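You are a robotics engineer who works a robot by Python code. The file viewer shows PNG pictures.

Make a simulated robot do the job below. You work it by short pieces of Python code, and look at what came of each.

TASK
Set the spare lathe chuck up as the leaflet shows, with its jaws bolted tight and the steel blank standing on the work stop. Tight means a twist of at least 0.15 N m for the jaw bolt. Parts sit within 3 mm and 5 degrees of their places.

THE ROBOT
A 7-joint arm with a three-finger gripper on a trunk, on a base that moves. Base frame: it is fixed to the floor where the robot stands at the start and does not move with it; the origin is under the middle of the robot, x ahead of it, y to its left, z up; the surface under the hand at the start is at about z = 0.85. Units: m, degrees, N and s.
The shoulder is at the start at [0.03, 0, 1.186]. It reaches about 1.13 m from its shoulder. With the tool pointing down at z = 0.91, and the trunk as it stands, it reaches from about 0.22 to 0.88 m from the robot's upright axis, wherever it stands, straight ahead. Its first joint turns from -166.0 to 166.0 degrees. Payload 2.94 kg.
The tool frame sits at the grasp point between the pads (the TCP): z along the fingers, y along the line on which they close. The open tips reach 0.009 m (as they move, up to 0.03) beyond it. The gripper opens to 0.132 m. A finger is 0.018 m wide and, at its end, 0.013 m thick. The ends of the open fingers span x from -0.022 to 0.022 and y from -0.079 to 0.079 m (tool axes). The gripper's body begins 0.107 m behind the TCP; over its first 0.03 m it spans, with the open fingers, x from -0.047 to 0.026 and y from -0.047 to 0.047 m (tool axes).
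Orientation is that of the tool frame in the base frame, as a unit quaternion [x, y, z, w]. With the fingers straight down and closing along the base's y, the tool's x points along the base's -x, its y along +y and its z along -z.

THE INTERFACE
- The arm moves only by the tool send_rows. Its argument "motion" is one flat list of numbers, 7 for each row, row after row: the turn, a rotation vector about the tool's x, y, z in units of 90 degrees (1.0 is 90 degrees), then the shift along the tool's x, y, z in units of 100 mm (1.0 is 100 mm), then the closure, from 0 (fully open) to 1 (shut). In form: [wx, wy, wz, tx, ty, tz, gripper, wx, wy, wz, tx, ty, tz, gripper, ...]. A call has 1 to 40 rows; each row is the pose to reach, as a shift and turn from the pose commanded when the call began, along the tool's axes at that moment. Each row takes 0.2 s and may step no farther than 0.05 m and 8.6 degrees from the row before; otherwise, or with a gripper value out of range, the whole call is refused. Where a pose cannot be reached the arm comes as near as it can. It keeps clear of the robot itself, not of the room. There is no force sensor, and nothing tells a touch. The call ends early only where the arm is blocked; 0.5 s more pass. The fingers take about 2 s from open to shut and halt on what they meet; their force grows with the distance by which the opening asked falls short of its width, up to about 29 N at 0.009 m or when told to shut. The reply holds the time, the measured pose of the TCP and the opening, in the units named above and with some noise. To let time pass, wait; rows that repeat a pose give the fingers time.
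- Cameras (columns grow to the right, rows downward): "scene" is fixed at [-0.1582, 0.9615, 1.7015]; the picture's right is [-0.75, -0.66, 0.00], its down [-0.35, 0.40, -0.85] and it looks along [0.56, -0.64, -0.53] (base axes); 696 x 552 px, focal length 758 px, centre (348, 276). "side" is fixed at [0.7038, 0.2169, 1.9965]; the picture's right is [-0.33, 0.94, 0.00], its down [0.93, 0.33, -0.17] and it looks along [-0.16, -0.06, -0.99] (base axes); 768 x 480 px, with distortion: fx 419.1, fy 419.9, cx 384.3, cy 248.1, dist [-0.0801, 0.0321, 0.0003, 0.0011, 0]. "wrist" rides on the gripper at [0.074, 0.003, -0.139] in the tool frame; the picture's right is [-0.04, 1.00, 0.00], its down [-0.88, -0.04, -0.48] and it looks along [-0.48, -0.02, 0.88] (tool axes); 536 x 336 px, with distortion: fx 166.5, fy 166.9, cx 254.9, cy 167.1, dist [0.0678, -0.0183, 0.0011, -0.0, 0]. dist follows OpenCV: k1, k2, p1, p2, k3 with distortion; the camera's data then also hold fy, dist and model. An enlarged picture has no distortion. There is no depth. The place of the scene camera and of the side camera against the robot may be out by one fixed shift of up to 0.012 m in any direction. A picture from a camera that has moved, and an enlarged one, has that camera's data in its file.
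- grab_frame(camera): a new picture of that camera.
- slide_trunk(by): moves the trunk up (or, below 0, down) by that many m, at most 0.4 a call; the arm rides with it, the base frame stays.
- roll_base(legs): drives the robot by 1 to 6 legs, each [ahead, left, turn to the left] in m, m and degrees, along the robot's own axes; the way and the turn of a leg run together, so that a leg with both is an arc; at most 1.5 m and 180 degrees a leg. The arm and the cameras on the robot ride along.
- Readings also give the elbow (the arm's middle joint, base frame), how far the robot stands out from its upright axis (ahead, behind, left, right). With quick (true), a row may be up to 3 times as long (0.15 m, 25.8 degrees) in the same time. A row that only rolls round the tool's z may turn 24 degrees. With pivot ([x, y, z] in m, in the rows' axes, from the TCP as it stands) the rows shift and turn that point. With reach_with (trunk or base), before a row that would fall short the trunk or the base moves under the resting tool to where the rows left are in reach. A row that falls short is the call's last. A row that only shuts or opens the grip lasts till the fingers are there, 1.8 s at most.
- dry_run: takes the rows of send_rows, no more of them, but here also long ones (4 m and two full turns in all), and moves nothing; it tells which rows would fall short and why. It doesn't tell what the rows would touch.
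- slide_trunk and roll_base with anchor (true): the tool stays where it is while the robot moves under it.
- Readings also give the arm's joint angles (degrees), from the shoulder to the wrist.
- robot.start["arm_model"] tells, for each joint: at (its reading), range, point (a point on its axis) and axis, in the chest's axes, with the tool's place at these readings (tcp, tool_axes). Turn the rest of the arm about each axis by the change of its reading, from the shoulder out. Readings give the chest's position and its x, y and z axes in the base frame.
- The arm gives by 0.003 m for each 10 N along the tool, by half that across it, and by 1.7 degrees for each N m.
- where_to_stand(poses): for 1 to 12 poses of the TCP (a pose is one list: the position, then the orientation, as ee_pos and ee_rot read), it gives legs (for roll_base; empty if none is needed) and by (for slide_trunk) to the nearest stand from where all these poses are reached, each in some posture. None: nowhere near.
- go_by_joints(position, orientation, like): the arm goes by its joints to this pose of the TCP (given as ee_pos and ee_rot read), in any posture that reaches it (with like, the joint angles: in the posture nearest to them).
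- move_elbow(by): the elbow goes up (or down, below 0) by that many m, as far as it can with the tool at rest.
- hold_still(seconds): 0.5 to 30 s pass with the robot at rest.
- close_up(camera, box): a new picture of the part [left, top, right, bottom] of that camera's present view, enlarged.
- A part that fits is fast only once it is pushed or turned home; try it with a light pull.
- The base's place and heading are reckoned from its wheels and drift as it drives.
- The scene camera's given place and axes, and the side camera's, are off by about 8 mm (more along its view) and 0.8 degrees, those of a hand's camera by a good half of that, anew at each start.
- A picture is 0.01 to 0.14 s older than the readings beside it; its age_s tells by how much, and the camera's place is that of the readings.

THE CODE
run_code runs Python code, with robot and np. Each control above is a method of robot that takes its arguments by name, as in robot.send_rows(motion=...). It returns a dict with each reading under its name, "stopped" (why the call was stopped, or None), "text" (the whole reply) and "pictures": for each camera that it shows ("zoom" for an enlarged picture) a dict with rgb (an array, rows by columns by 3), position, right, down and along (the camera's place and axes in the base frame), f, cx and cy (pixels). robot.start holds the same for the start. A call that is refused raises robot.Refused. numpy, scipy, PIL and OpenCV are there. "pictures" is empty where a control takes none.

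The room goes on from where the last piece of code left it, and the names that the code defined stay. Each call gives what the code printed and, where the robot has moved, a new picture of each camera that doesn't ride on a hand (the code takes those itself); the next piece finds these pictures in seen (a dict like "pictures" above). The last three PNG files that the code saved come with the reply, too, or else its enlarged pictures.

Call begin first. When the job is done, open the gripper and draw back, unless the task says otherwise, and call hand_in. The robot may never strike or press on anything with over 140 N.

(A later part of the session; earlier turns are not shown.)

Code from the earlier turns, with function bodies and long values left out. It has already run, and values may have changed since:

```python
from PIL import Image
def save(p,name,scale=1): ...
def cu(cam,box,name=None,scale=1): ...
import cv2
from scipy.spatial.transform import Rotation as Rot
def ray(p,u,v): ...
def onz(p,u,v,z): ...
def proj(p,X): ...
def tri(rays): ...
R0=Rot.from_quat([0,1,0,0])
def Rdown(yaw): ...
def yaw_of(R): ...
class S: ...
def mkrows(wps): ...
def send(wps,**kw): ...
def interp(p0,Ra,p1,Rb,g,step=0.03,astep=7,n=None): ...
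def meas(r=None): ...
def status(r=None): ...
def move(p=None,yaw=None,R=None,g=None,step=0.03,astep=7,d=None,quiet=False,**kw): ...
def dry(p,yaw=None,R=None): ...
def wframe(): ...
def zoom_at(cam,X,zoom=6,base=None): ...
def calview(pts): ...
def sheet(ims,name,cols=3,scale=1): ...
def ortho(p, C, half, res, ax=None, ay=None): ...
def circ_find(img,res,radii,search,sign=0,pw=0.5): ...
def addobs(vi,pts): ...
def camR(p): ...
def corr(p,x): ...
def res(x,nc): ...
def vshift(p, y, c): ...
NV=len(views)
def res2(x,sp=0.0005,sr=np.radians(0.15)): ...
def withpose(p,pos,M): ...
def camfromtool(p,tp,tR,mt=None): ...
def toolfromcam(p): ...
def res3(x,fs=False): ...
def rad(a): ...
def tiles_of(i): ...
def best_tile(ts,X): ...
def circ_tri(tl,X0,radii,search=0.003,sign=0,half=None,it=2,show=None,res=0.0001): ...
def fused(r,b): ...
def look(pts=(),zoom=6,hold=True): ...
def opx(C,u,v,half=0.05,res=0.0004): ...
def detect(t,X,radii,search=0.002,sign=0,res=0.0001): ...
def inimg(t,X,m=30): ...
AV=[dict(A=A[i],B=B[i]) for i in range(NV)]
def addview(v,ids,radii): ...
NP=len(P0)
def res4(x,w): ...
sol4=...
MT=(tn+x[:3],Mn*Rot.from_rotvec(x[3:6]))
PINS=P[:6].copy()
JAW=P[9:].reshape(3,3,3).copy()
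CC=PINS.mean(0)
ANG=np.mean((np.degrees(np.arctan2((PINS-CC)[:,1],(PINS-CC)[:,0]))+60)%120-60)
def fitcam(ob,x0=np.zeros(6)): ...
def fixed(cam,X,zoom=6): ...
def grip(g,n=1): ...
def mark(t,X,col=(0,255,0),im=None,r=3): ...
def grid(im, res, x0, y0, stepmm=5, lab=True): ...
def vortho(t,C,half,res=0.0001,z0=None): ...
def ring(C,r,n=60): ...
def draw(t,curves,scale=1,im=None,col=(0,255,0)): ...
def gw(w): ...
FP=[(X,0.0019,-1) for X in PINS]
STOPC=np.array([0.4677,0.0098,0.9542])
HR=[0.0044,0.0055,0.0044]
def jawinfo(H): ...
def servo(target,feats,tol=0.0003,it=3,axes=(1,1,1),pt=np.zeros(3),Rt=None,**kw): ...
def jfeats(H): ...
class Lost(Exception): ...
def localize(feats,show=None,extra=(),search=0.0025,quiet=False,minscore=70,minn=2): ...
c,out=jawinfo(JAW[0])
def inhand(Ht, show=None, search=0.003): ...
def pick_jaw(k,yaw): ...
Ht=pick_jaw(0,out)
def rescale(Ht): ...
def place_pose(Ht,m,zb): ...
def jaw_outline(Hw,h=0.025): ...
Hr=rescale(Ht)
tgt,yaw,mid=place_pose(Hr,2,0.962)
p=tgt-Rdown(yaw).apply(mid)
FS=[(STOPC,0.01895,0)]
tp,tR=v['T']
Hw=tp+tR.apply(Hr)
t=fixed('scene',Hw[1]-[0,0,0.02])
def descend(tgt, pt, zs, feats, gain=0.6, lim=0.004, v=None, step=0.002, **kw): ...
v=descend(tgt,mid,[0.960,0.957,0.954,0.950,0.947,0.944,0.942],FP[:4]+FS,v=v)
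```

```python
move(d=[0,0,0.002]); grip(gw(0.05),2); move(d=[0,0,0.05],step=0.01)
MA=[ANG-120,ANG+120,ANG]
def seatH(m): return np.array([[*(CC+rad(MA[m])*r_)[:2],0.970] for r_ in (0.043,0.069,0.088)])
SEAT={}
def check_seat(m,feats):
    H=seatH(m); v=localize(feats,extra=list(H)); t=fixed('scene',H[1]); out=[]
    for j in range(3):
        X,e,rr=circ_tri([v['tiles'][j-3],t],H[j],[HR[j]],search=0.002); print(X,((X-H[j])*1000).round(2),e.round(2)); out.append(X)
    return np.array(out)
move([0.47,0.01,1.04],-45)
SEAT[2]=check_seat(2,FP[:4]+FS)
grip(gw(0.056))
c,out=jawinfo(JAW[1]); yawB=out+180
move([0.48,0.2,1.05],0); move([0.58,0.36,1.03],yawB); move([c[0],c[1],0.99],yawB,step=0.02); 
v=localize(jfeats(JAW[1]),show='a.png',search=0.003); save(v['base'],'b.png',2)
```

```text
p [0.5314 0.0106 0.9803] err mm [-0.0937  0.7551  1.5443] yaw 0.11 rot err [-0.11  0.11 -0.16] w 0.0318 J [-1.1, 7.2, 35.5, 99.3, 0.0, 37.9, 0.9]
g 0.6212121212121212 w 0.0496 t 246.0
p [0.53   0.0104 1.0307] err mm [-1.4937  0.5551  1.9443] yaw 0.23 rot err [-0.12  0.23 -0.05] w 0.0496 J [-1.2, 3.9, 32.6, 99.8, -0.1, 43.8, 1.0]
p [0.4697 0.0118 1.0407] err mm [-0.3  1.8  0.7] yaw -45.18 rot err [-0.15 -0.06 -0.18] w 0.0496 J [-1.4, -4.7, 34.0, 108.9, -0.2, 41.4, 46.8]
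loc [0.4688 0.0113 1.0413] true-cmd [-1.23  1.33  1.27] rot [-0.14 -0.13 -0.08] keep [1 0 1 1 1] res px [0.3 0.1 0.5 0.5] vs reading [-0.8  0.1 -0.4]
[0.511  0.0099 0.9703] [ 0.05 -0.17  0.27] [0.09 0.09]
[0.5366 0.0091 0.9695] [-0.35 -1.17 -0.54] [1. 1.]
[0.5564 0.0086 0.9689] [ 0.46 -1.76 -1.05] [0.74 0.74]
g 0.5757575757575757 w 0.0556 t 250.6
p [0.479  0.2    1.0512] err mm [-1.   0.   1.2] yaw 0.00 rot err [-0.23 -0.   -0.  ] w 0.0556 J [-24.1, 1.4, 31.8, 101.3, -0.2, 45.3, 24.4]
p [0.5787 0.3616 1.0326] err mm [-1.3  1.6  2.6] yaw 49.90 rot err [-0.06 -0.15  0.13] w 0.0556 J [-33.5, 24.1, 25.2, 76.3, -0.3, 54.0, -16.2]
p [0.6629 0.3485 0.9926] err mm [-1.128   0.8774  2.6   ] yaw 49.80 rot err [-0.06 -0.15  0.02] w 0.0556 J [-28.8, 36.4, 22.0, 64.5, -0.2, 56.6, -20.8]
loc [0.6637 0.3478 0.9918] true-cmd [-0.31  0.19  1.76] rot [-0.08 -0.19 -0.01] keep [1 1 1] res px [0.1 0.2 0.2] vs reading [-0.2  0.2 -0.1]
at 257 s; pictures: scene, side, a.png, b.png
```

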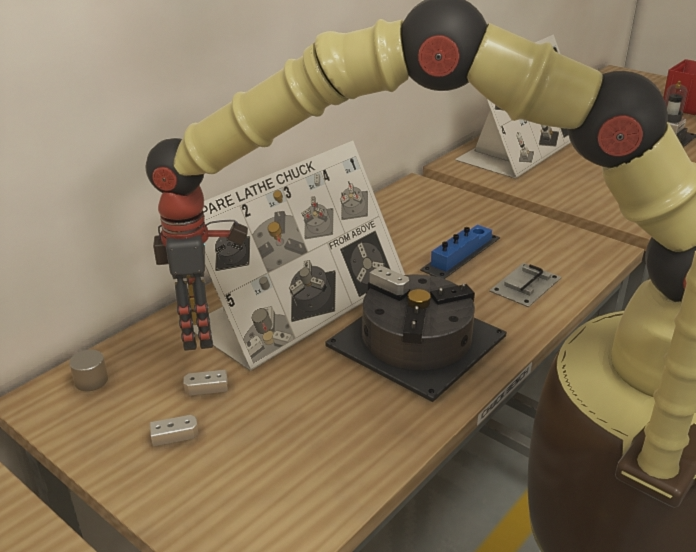

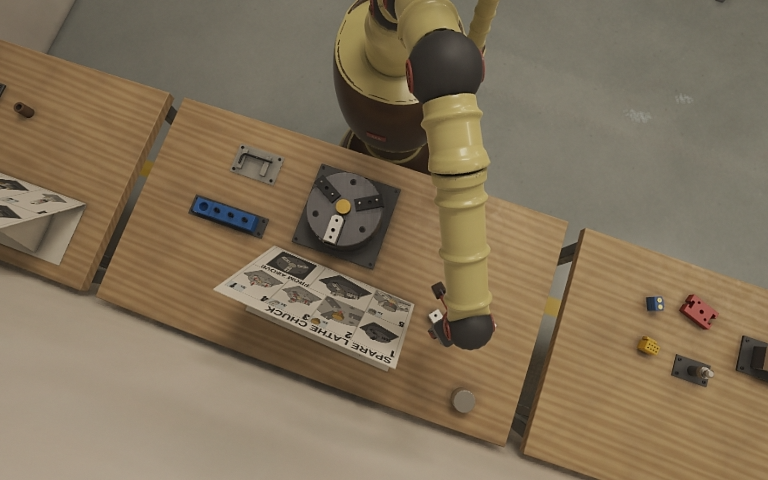

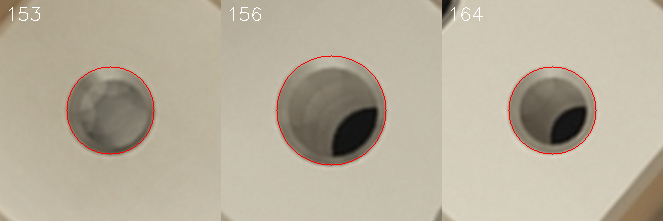

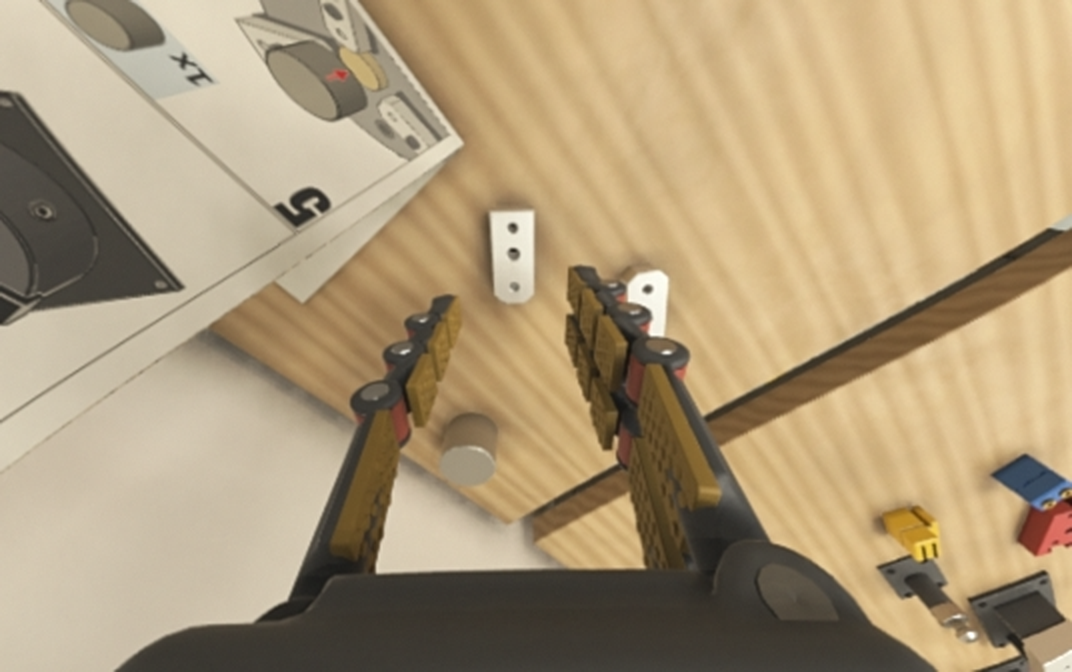

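```python
def check_fixed(m):
    H=seatH(m); tl=[fixed('scene',H[1]),fixed('side',H[1])]; out=[]
    for j in range(3):
        X,e,rr=circ_tri(tl,H[j],[HR[j]],search=0.002); print(X,((X-H[j])*1000).round(2),e.round(2)); out.append(X)
    return np.array(out)
SEAT[2]=check_fixed(2)
move([c[0],c[1],0.925],step=0.015)
v=servo([c[0],c[1],0.925],jfeats(JAW[1]),Rt=Rdown(yawB),tol=0.001,search=0.003)
Ht=pick_jaw(1,yawB)
```

```text
[0.511  0.01   0.9703] [ 0.15 -0.15  0.27] [0. 0.]
[0.537  0.01   0.9703] [ 0.14 -0.25  0.27] [0. 0.]
[0.556  0.0101 0.9704] [ 0.13 -0.25  0.4 ] [0.03 0.03]
p [0.665  0.3473 0.9263] err mm [ 0.972  -0.3226  1.3   ] yaw 49.80 rot err [-0.06 -0.15  0.02] w 0.0556 J [-28.8, 40.4, 24.1, 63.7, -0.2, 51.4, -20.9]
loc [0.6636 0.3474 0.9264] true-cmd [-0.46 -0.24  1.42] rot [-0.11 -0.16  0.01] keep [1 1 1] res px [0.2 0.2 0.3] vs reading [-1.1  0.5  0.2]
loc [0.664  0.3477 0.9252] true-cmd [-0.44 -0.12  1.59] rot [ 0.12  0.06 -0.  ] keep [1 1 1] res px [0.1 0.3 0.2] vs reading [ 0.3 -0.   0. ]
loc [0.663  0.3472 0.9263] true-cmd [-1.52 -0.55  2.86] rot [-0.11 -0.   -0.07] keep [1 1 1] res px [0.2 0.5 0.3] vs reading [-0.8 -0.  -0.1]
loc [0.6643 0.3484 0.9237] true-cmd [-1.21  0.24  1.57] rot [-0.33 -0.06 -0.1 ] keep [1 1 1] res px [0.3 0.2 0.2] vs reading [-0.5 -0.7  0. ]
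servo err mm [-0.31 -0.79  1.29] deg [0.22 0.05 0.03]
p [0.6635 0.3482 0.883 ] err mm [-2.0456  0.0289  0.3567] yaw 49.69 rot err [-0.31 -0.1  -0.15] w 0.0556 J [-28.8, 43.7, 25.1, 62.5, -0.3, 48.5, -20.7]
loc [0.6635 0.3476 0.8834] true-cmd [-2.09 -0.55  0.76] rot [-0.31 -0.11 -0.11] keep [1 1 1] res px [0.5 0.2 0.2] vs reading [-1.1 -0.6 -0.1]
loc [0.6642 0.348  0.8861] true-cmd [-1.96 -0.15  1.34] rot [-0.25  0.27 -0.1 ] keep [1 1 1] res px [0.8 0.4 0.3] vs reading [-0.4 -0.5  0.1]
loc [0.6641 0.3481 0.8856] true-cmd [-1.89  0.3   1.48] rot [ 0.08  0.28 -0.06] keep [1 1 1] res px [0.2 0.4 0.1] vs reading [-0.7 -0.5 -0.1]
loc [0.6644 0.3471 0.8854] true-cmd [-1.54 -0.21  1.42] rot [-0.11  0.02 -0.05] keep [1 1 1] res px [0.3 0.3 0.1] vs reading [-1.4 -1.  -0.7]
servo err mm [-0.35  0.51  0.06] deg [ 0.19  0.27 -0.01]
[[-21.1594   0.6504  10.1611]
 [  4.8564   0.6138  10.3051]
 [ 23.8525   0.6599  10.2653]]
g 0.7272727272727273 w 0.0358 t 269.3
g 0.8636363636363636 w 0.0321 t 270.5
in hand mm [[-21.76, -0.6, 10.16], [4.26, -0.64, 10.31], [23.35, -0.64, 10.27]] spacing 45.11 scores [167. 172. 161.]
p [0.6644 0.348  0.9061] err mm [-1.5223  0.6798  2.0809] yaw 49.80 rot err [-0.17  0.29 -0.04] w 0.0321 J [-28.8, 42.0, 24.6, 63.2, -0.3, 49.9, -20.8]
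p [0.6633 0.3485 1.0255] err mm [-2.6223  1.1798  1.4809] yaw 49.80 rot err [-0.17  0.29 -0.04] w 0.0321 J [-28.8, 35.1, 20.6, 64.1, -0.3, 59.8, -20.8]
in hand mm [[-21.76, -0.6, 10.16], [4.26, -0.64, 10.31], [23.35, -0.64, 10.27]] spacing 45.11 scores [150. 162. 161.]
at 275 s; pictures: scene, side, a.png
```

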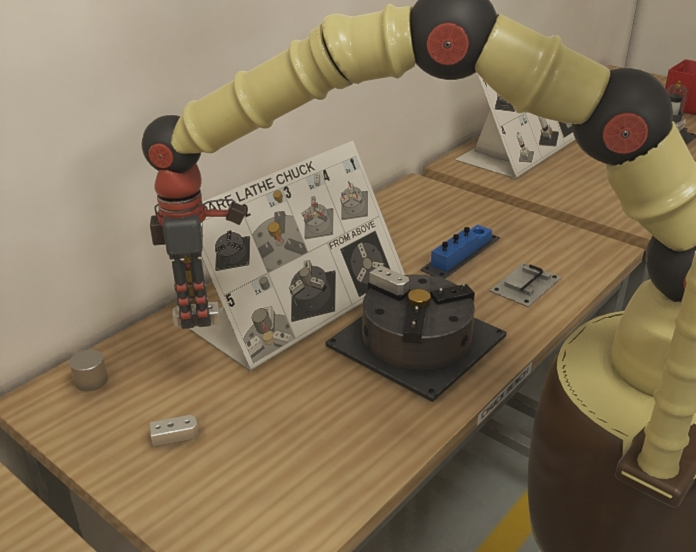

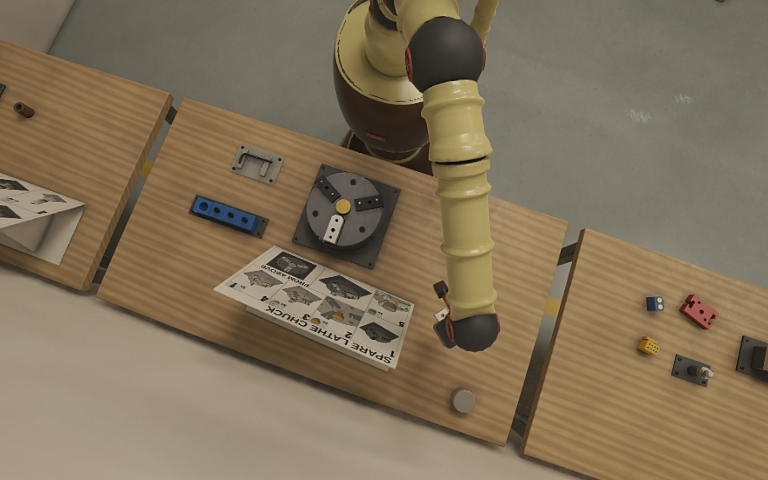

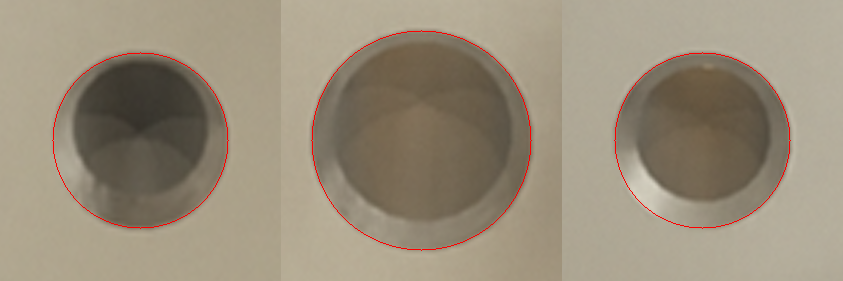

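```python
Hr=rescale(Ht); print(Hr*1000)
tgt,yaw,mid=place_pose(Hr,0,0.962); print(tgt,yaw)
p=tgt-Rdown(yaw).apply(mid)
move([0.56,0.33,1.04],50,step=0.02); move([0.47,0.15,1.05],55,step=0.02); move([p[0],p[1],1.04],yaw,step=0.02); move(p,step=0.008)
F=FP[2:4]+FS+jfeats(SEAT[2])
v=servo(tgt,F,pt=mid,Rt=Rdown(yaw),tol=0.0005,it=3,axes=(1,1,0),show='a.png')
def jaw_outline(Hw,h=0.024):
    u=(Hw[2]-Hw[0]); u/=np.linalg.norm(u); w=np.cross([0,0,1],u); w/=np.linalg.norm(w); n=np.cross(u,w)
    pts=np.array([Hw[0]+u*a+w*b for a,b in [(-0.015,-0.008),(-0.015,0.008),(-0.007,0.016),(0.057,0.016),(0.057,-0.016),(-0.007,-0.016),(-0.015,-0.008)]])
    return [pts,pts-n*h]+[ring(X,r_) for X,r_ in zip(Hw,HR)]
tp,tR=v['T']; Hw=tp+tR.apply(Hr); t=fixed('scene',Hw[1]-[0,0,0.02])
Image.fromarray(draw(t,jaw_outline(Hw),2)).save('b.png'); save(v['base'],'c.png',2)
```

```text
[[-21.5272  -0.5947   9.7999]
 [  4.424   -0.6312   9.9435]
 [ 23.4727  -0.635    9.9039]]
[ 0.4355 -0.0471  0.962 ] 60.28382807202806
p [0.5581 0.3305 1.0419] err mm [-1.9  0.5  1.9] yaw 49.80 rot err [-0.36 -0.04 -0.2 ] w 0.0321 J [-32.0, 19.2, 26.9, 81.3, -0.3, 52.3, -17.6]
p [0.4688 0.1518 1.0521] err mm [-1.2  1.8  2.1] yaw 55.13 rot err [-0.11  0.46  0.13] w 0.0321 J [-18.9, -1.9, 32.8, 104.7, 0.0, 44.6, -36.2]
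p [ 0.4357 -0.0444  1.0414] err mm [0.2261 1.57   1.4   ] yaw 60.26 rot err [-0.06  0.1  -0.03] w 0.0321 J [6.5, -8.5, 34.8, 112.9, 0.1, 40.7, -66.8]
p [ 0.435  -0.0469  0.9984] err mm [-0.4739 -0.93    1.5481] yaw 60.26 rot err [ 0.    0.   -0.03] w 0.0321 J [6.7, -5.1, 37.9, 112.8, 0.1, 34.2, -67.0]
loc [ 0.435  -0.0465  0.9982] true-cmd [-0.44 -0.53  1.35] rot [ 0.07  0.07 -0.  ] keep [0 0 1 1 0 0] res px [0.3 0.4] vs reading [-0.5  1.  -0.2]
loc [ 0.4359 -0.046   0.9984] true-cmd [-0.1  -0.47  1.56] rot [ 0.09  0.07 -0.03] keep [0 0 1 1 0 0] res px [0.3 0.2] vs reading [ 0.2 -0.5 -0.6]
servo err mm [-0.33 -0.07 -0.  ] deg [-0.09 -0.07  0.03]
at 285 s; pictures: scene, side, a.png, b.png, c.png
```

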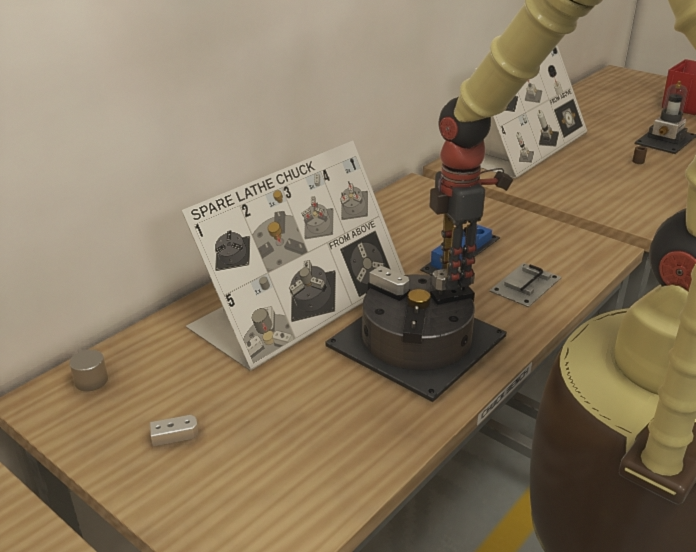

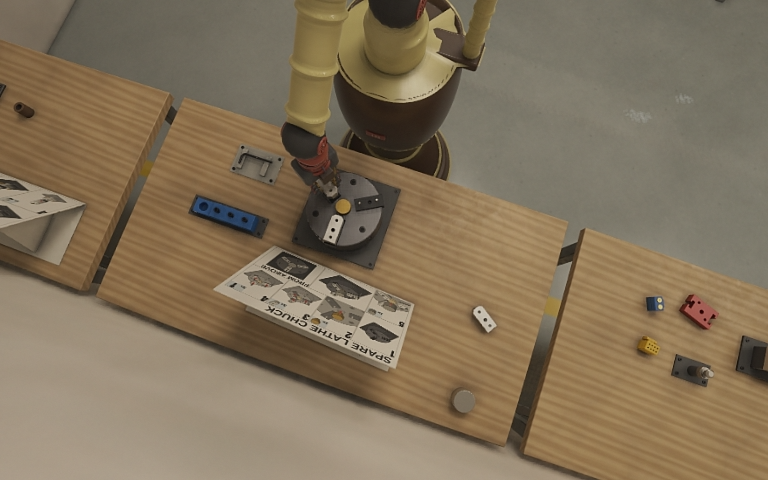

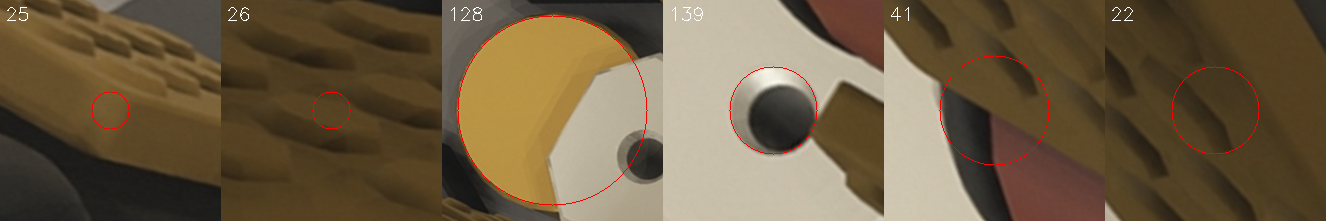

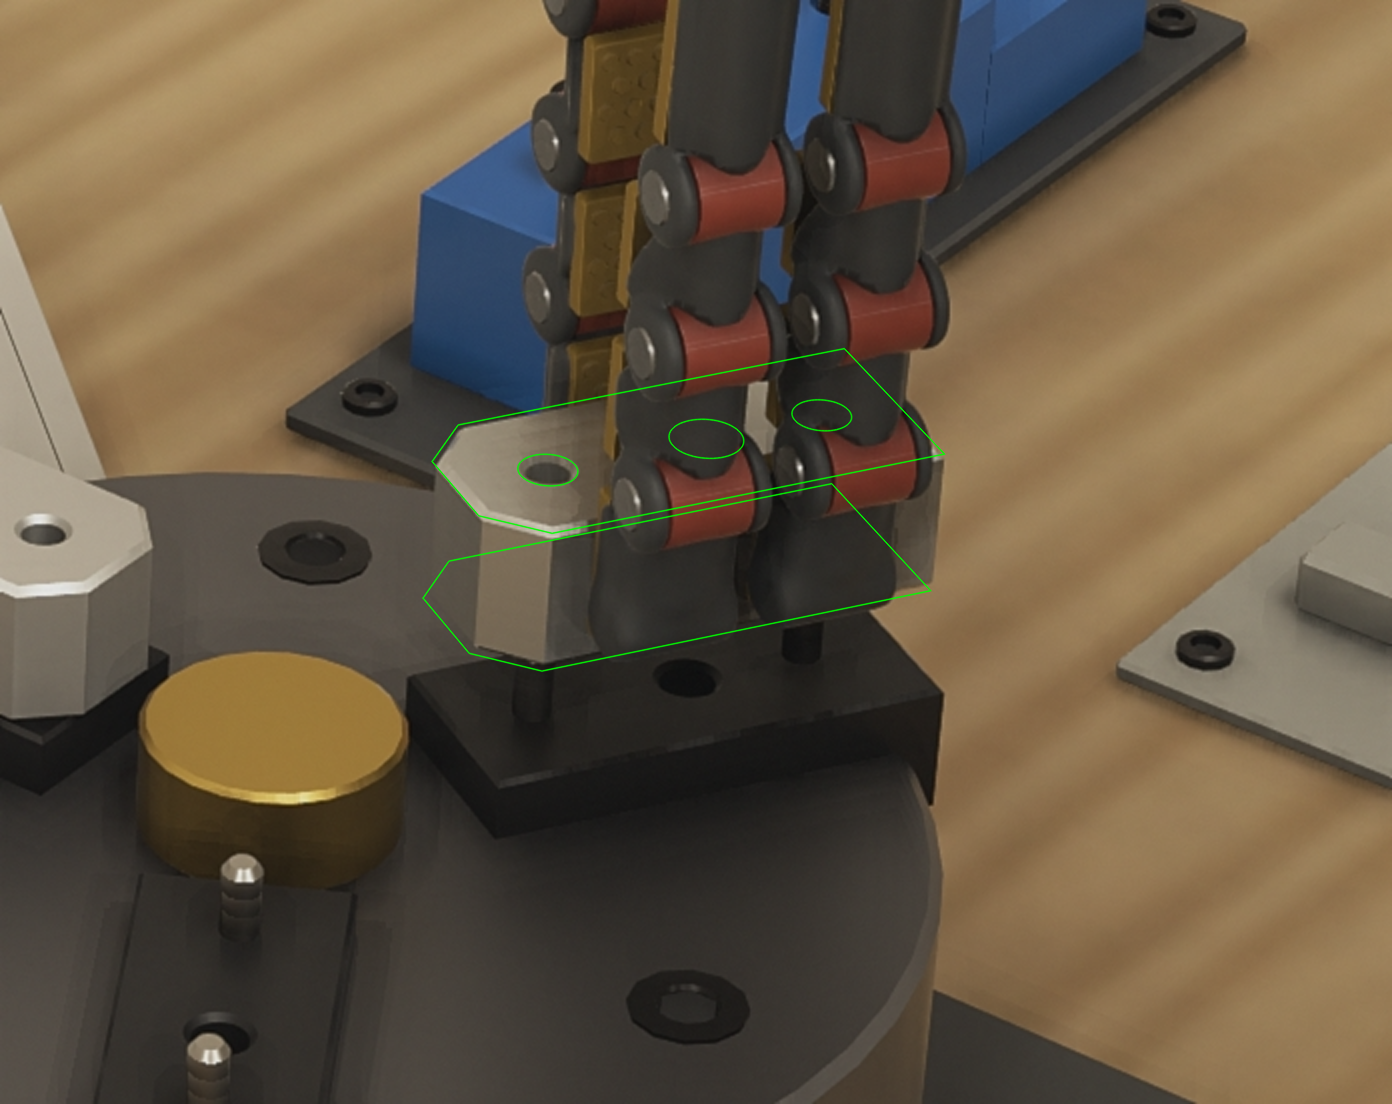

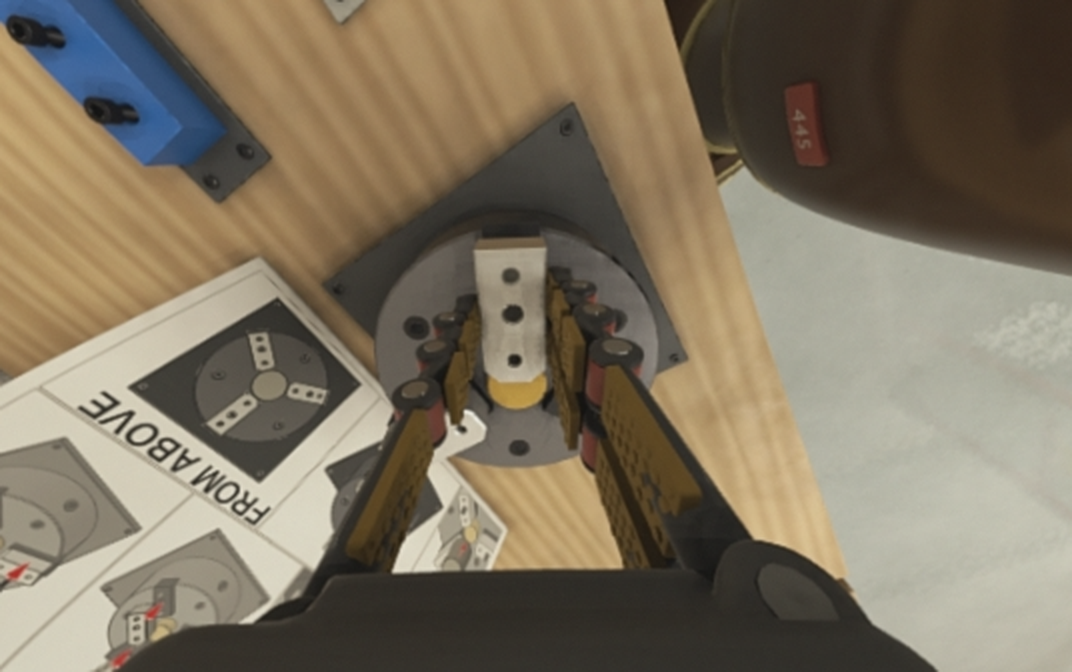

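```python
Y4=sol4.x[6+3*NP:].reshape(-1,6)
TV=[(AV[i]['A'][0]+Y4[i,:3],Rot.from_rotvec(Y4[i,3:])*AV[i]['A'][1]) for i in range(NV)]
t=fixed('scene',CC); SCR=[]
g_=onz(t,0,0,0.936)
for a in (60,180,-60):
    X0=CC+rad(ANG+a)*0.0685; X0[2]=0.9362
    tl=[best_tile(tiles_of(i),X0) for i in range(NV)]; tl=[q for q in tl if inimg(q,X0,55)]
    tl+=[fixed('scene',X0)]
    X,e,rr=circ_tri(tl,X0,[0.0084,0.0086,0.0088],search=0.005,res=0.0002,show='a.png',sign=1); print(X,np.linalg.norm((X-CC)[:2]),e.round(2),rr); SCR.append(X)
```

```text
[0.505  0.075  0.9363] 0.07504564832898661 [0.07 0.05 0.05 0.07 0.23] [8.8 8.8 8.8 8.8 8.8]
[0.3932 0.0095 0.9364] 0.07474135646898954 [0.02 0.02] [8.8 8.8]
[ 0.5058 -0.0549  0.9362] 0.0749684199349798 [0.19 0.15 0.12 0.1  0.19] [8.8 8.8 8.8 8.8 8.8]
at 285 s; pictures: a.png
```

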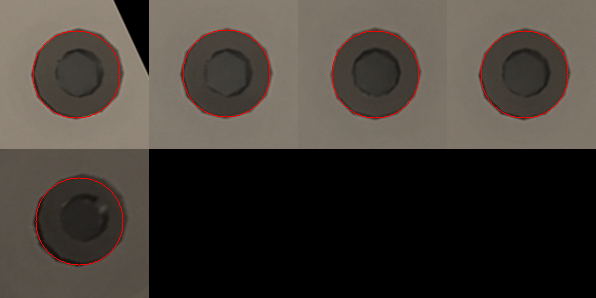

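```python
SCR=np.array([[*(CC+rad(ANG+a)*0.075)[:2],0.9363] for a in (60,180,-60)])
FC=[(X,0.0089,1) for X in SCR]
F=FS+jfeats(SEAT[2])[:1]+FC
v=localize(F,show='a.png')
v=descend(tgt,mid,[0.960,0.957,0.954,0.950,0.947,0.944,0.942],F,v=v)
inhand(Ht)
save(fixed('scene',tgt),'b.png',2)
```

```text
loc [ 0.4357 -0.0462  0.9987] true-cmd [-0.28 -0.69  1.82] rot [ 0.05  0.11 -0.03] keep [1 1 1 0 1] res px [0.7 0.4 0.8 0.5] vs reading [ 0.  -0.7 -0.4]
z want 0.9600 is 0.9606 side err [-0.47 -0.08] true-cmd [-0.8 -0.7  1.6] rot [ 0.06  0.1  -0.03] w 0.0321
z want 0.9570 is 0.9579 side err [-0.35  0.29] true-cmd [-1.  -0.3  1.9] rot [-0.03  0.06 -0.08] w 0.0321
z want 0.9540 is 0.9558 side err [0.03 0.36] true-cmd [-0.8 -0.1  2.8] rot [ 0.03  0.11 -0.06] w 0.0321
z want 0.9500 is 0.9522 side err [-0.01  0.31] true-cmd [-0.8  0.1  3.2] rot [ 0.01  0.11 -0.08] w 0.0321
z want 0.9470 is 0.9480 side err [0.27 0.34] true-cmd [-0.5  0.3  2. ] rot [ 0.02  0.16 -0.07] w 0.0321
z want 0.9440 is 0.9462 side err [-0.28 -0.49] true-cmd [-1.  -0.4  3.2] rot [ 0.03  0.06 -0.03] w 0.0321
z want 0.9420 is 0.9457 side err [-0.24 -0.37] true-cmd [-1.2 -0.4  4.7] rot [-0.19 -0.06 -0.09] w 0.0321
held up
in hand mm [[-21.76, -0.6, 10.16], [4.21, -0.64, 10.31], [23.3, -0.64, 10.27]] spacing 45.06 scores [122. 169. 146.]
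at 294 s; pictures: scene, side, a.png, b.png
```

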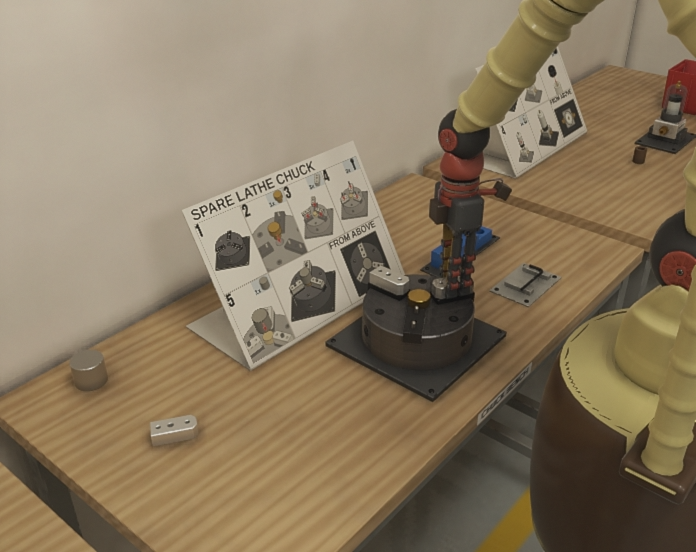

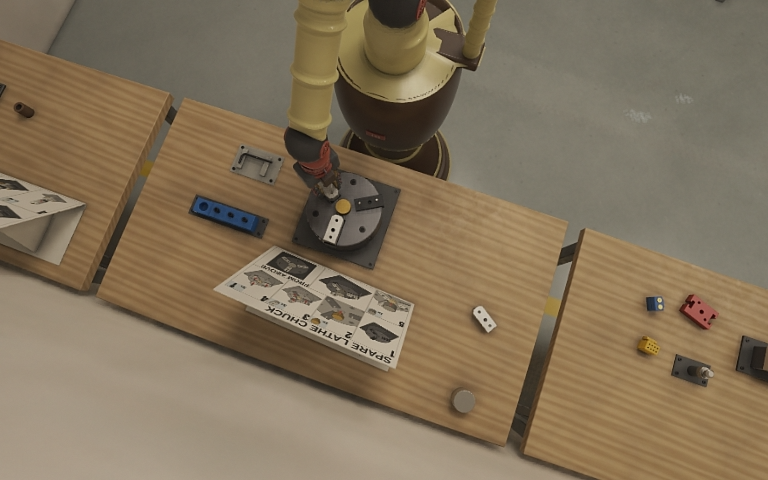

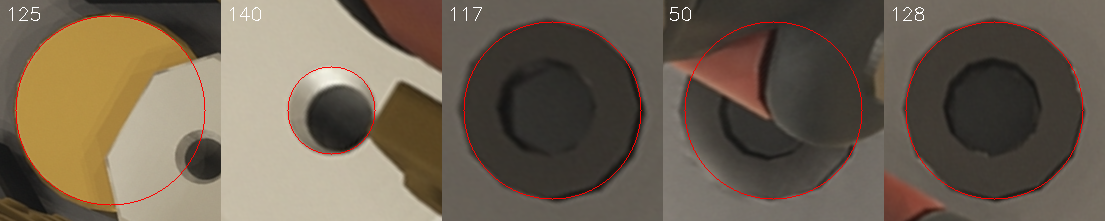

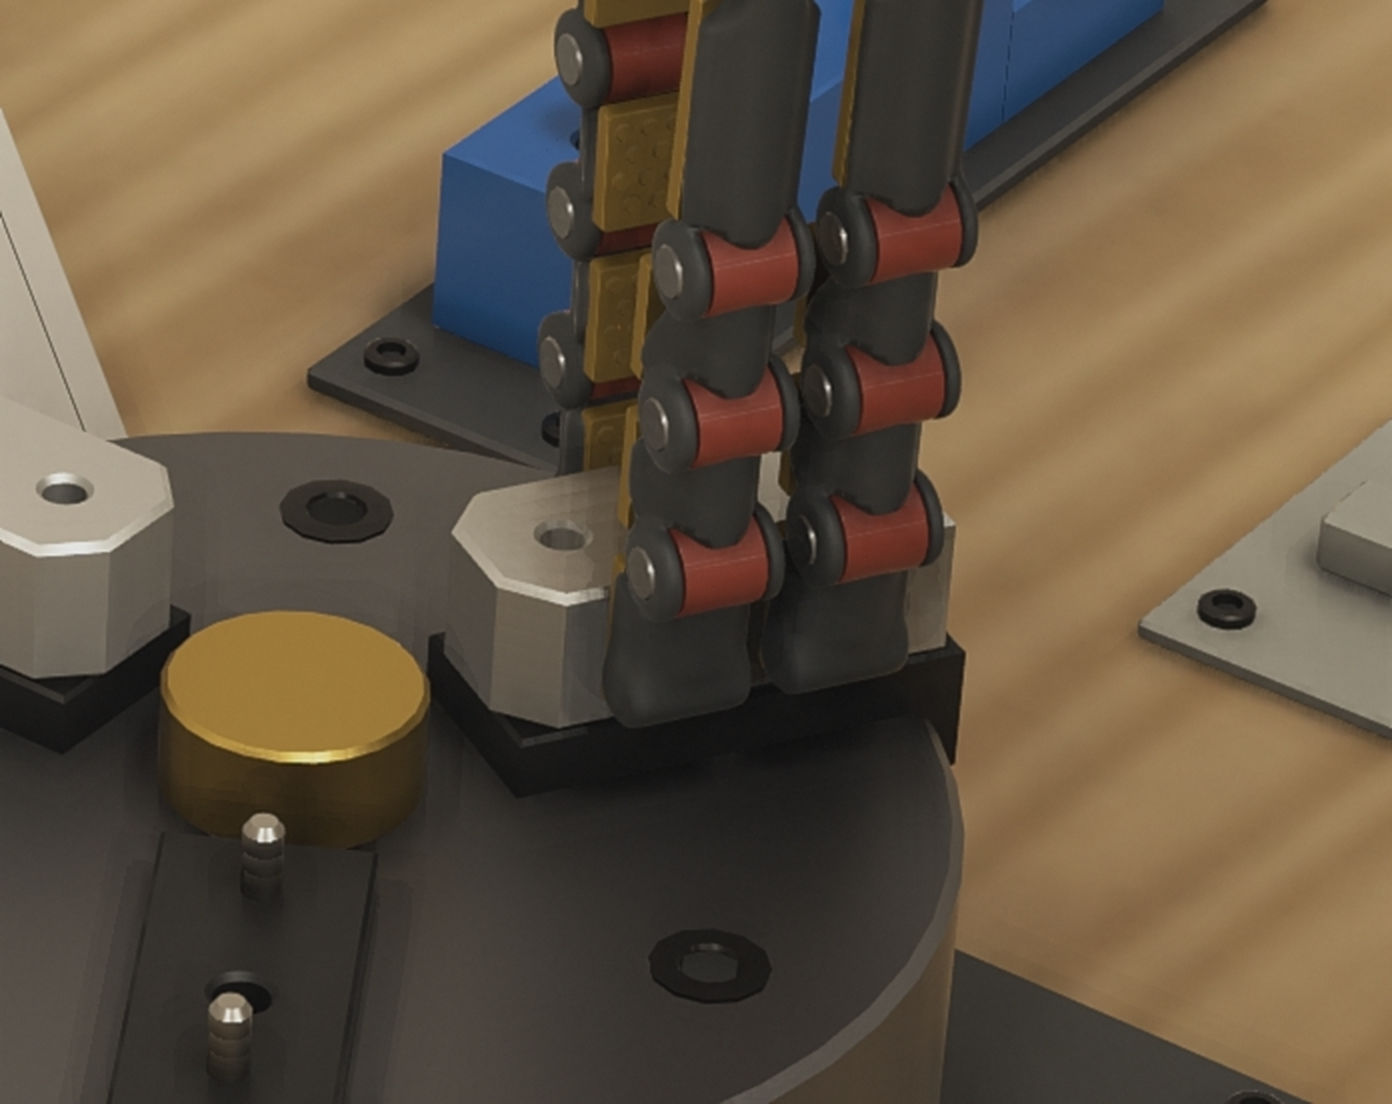

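```python
move(d=[0,0,0.002]); grip(gw(0.05),2); move(d=[0,0,0.06],step=0.01)
grip(gw(0.056))
c,out=jawinfo(JAW[2]); yawC=out
move([0.46,0.2,1.05],yawC); move([c[0],c[1],1.0],yawC); 
SEAT[0]=check_fixed(0)
v=localize(jfeats(JAW[2]),search=0.003)
move([c[0],c[1],0.925],step=0.015)
v=servo([c[0],c[1],0.925],jfeats(JAW[2]),Rt=Rdown(yawC),tol=0.0012,it=2,search=0.003)
Ht=pick_jaw(2,yawC)
```

```text
p [ 0.4343 -0.0441  0.9797] err mm [-2.0538  1.7158  1.8475] yaw 60.41 rot err [-0.1  -0.06  0.13] w 0.0321 J [6.4, -3.6, 39.3, 112.3, -0.1, 31.8, -66.6]
g 0.6212121212121212 w 0.0497 t 296.1
p [ 0.4351 -0.0439  1.0386] err mm [-1.2538  1.9158  0.7475] yaw 60.41 rot err [-0.16  0.04  0.13] w 0.0497 J [6.4, -7.9, 35.0, 113.2, -0.2, 39.6, -66.5]
g 0.5757575757575757 w 0.0555 t 299.1
p [0.4582 0.2014 1.0526] err mm [-1.8  1.4  2.6] yaw 56.21 rot err [-0.1  -0.05  0.09] w 0.0555 J [-25.1, -0.7, 32.5, 104.0, -0.1, 43.9, -31.0]
p [0.6116 0.4543 1.0012] err mm [-1.5441  0.6428  1.2   ] yaw 56.05 rot err [ 0.05 -0.1  -0.07] w 0.0555 J [-38.0, 38.8, 20.4, 61.5, 0.0, 58.9, -18.1]
[ 0.4463 -0.0276  0.9702] [-0.39  0.01  0.25] [0.1 0.1]
[ 0.4334 -0.0502  0.9702] [-0.38  0.01  0.25] [0.1 0.1]
[ 0.424  -0.0666  0.9703] [-0.42  0.07  0.27] [0.13 0.13]
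loc [0.6118 0.4549 1.0008] true-cmd [-1.39  1.23  0.84] rot [ 0.03 -0.04  0.09] keep [1 1 1] res px [0.5 0.4 0.2] vs reading [-0.3 -0.8 -0. ]
p [0.6124 0.455  0.9264] err mm [-0.7441  1.3428  1.4   ] yaw 56.31 rot err [ 0.   -0.    0.19] w 0.0555 J [-37.9, 43.2, 22.8, 60.8, 0.0, 52.8, -18.2]
loc [0.612  0.4533 0.9267] true-cmd [-1.17 -0.32  1.66] rot [ 0.05 -0.    0.08] keep [1 1 1] res px [0.6 0.4 0.3] vs reading [ 0.  -1.  -0.4]
loc [0.6127 0.4542 0.9252] true-cmd [-1.65  0.25  1.83] rot [ 0.05 -0.03  0.06] keep [1 1 1] res px [0.5 0.4 0.3] vs reading [ 0.3 -0.5  0.4]
servo err mm [ 0.48 -0.57 -0.17] deg [-0.05  0.03 -0.06]
p [0.6144 0.4561 0.8846] err mm [0.0836 2.1181 0.763 ] yaw 56.31 rot err [ 0.05 -0.1   0.19] w 0.0555 J [-37.9, 46.3, 23.6, 59.5, 0.0, 50.1, -18.2]
loc [0.6127 0.4545 0.8854] true-cmd [-1.61  0.49  1.6 ] rot [ 0.02 -0.04  0.11] keep [1 1 1] res px [0.4 0.  0.4] vs reading [-0.6 -0.9  0.4]
loc [0.6129 0.4533 0.8859] true-cmd [-1.9   0.1   2.03] rot [ 0.02 -0.    0.08] keep [1 1 1] res px [0.4 0.4 0.2] vs reading [-0.1 -0.5 -0.5]
loc [0.6133 0.4538 0.8845] true-cmd [-1.73  0.28  1.02] rot [ 0.04 -0.01  0.08] keep [1 1 1] res px [0.1 0.  0. ] vs reading [-0.1 -0.6 -0.1]
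loc [0.6129 0.4534 0.8856] true-cmd [-1.98  0.04  1.15] rot [ 0.08 -0.05  0.06] keep [1 1 1] res px [0.2 0.2 0.1] vs reading [-0.2 -0.3 -0.3]
servo err mm [ 0.25  0.24 -0.13] deg [-0.08  0.05 -0.06]
[[ 20.6817  -0.0534  10.0297]
 [ -5.3016  -0.1084  10.1664]
 [-24.3037  -0.098   10.1396]]
g 0.7272727272727273 w 0.0356 t 314.4
g 0.8636363636363636 w 0.0318 t 315.8
in hand mm [[21.23, -0.55, 10.03], [-4.8, -0.56, 10.17], [-23.75, -0.5, 10.14]] spacing 44.99 scores [161. 136. 149.]
p [0.6153 0.4549 0.907 ] err mm [0.426  1.5187 2.5159] yaw 56.31 rot err [-0.05  0.1   0.19] w 0.0318 J [-37.8, 45.1, 23.0, 59.8, 0.0, 51.8, -18.3]
p [0.6151 0.4536 1.026 ] err mm [0.226  0.2187 1.5159] yaw 56.21 rot err [-0.16  0.05  0.09] w 0.0318 J [-37.8, 38.2, 19.3, 60.9, 0.0, 61.4, -18.4]
in hand mm [[21.23, -0.55, 10.03], [-4.75, -0.51, 10.17], [-23.75, -0.5, 10.14]] spacing 44.99 scores [169. 161. 155.]
at 320 s; pictures: scene, side, a.png
```

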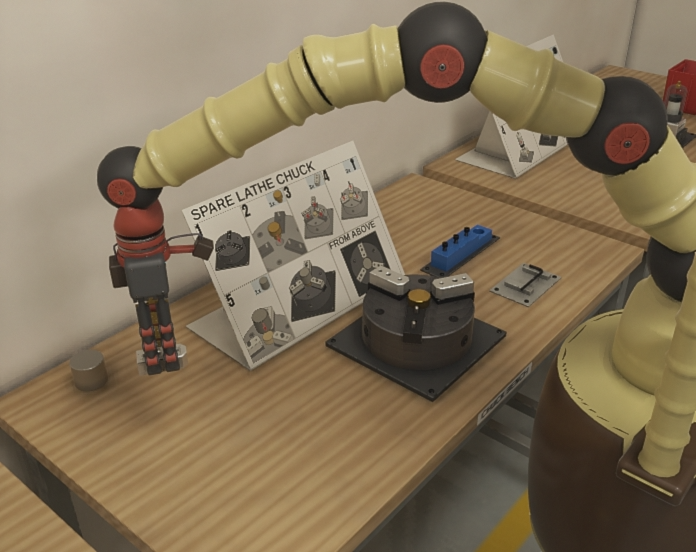

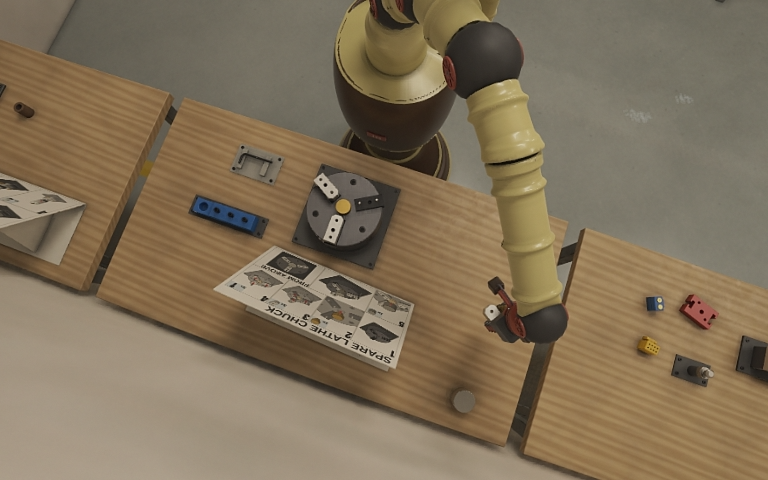

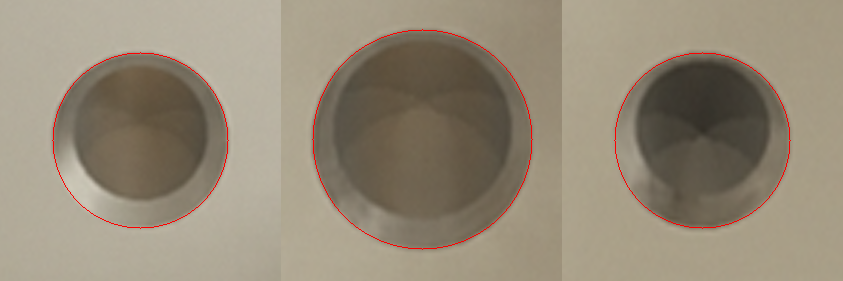

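```python
Hr=rescale(Ht); print(Hr*1000)
tgt,yaw,mid=place_pose(Hr,1,0.962); print(tgt,yaw)
p=tgt-Rdown(yaw).apply(mid)
move([0.48,0.28,1.05],85,step=0.02); move([p[0],p[1],1.04],yaw,step=0.02); move(p,step=0.008)
F=FS+jfeats(SEAT[2])+jfeats(SEAT[0])+FC
v=servo(tgt,F,pt=mid,Rt=Rdown(yaw),tol=0.0005,it=3,axes=(1,1,0),show='a.png')
tp,tR=v['T']; Hw=tp+tR.apply(Hr); t=fixed('scene',Hw[1]-[0,0,0.02])
Image.fromarray(draw(t,jaw_outline(Hw),2)).save('b.png')
```

```text
[[ 21.2154  -0.5541  10.0765]
 [ -4.7762  -0.509   10.2132]
 [-23.7844  -0.4986  10.1865]]
[0.4348 0.0663 0.962 ] 120.372409009806
p [0.4799 0.2803 1.0547] err mm [-0.1  0.3  4.7] yaw 85.22 rot err [-0.15  0.33  0.22] w 0.0318 J [-31.9, 6.4, 30.7, 95.4, 0.1, 47.6, -53.3]
p [0.4337 0.0627 1.0417] err mm [-1.277  -2.2267  1.7   ] yaw 120.51 rot err [-0.1   0.06  0.14] w 0.0318 J [-9.1, -8.1, 35.0, 112.9, -0.1, 40.2, -111.4]
p [0.4332 0.066  0.998 ] err mm [-1.777   1.0733  0.8685] yaw 120.51 rot err [-0.1   0.06  0.14] w 0.0318 J [-9.1, -5.1, 38.1, 112.5, -0.1, 34.4, -111.4]
loc [0.4338 0.0642 0.9987] true-cmd [-1.21 -0.77  1.61] rot [-0.17  0.02  0.16] keep [1 1 1 1 1 1 1 1 1] res px [5.6 0.8 0.5 0.9 0.1 0.7 0.5 1.  0.9] vs reading [ 0.2 -0.1  0.1]
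loc [0.4354 0.0644 0.999 ] true-cmd [-0.75 -1.29  1.84] rot [-0.32  0.08  0.31] keep [1 1 1 1 1 1 1 1 1] res px [0.2 0.1 0.5 0.3 0.2 0.5 1.  1.  0.6] vs reading [ 1.  -1.5  0.1]
loc [0.4347 0.0658 0.9991] true-cmd [-1.07 -0.44  1.92] rot [-0.19 -0.15 -0.05] keep [1 1 1 1 1 1 1 1 1] res px [0.4 0.5 0.2 0.5 0.3 0.3 1.  1.6 0.9] vs reading [-0.3 -0.7 -0.5]
loc [0.4355 0.0649 0.999 ] true-cmd [-0.58 -0.46  1.92] rot [-0.18 -0.03 -0.11] keep [1 1 1 1 1 1 1 1 1] res px [0.9 0.9 0.3 0.8 0.6 0.5 0.7 1.1 0.4] vs reading [-0.4 -0.5 -0.2]
servo err mm [-0.41  0.01 -0.  ] deg [-0.01 -0.13  0.06]
at 332 s; pictures: scene, side, a.png, b.png
```

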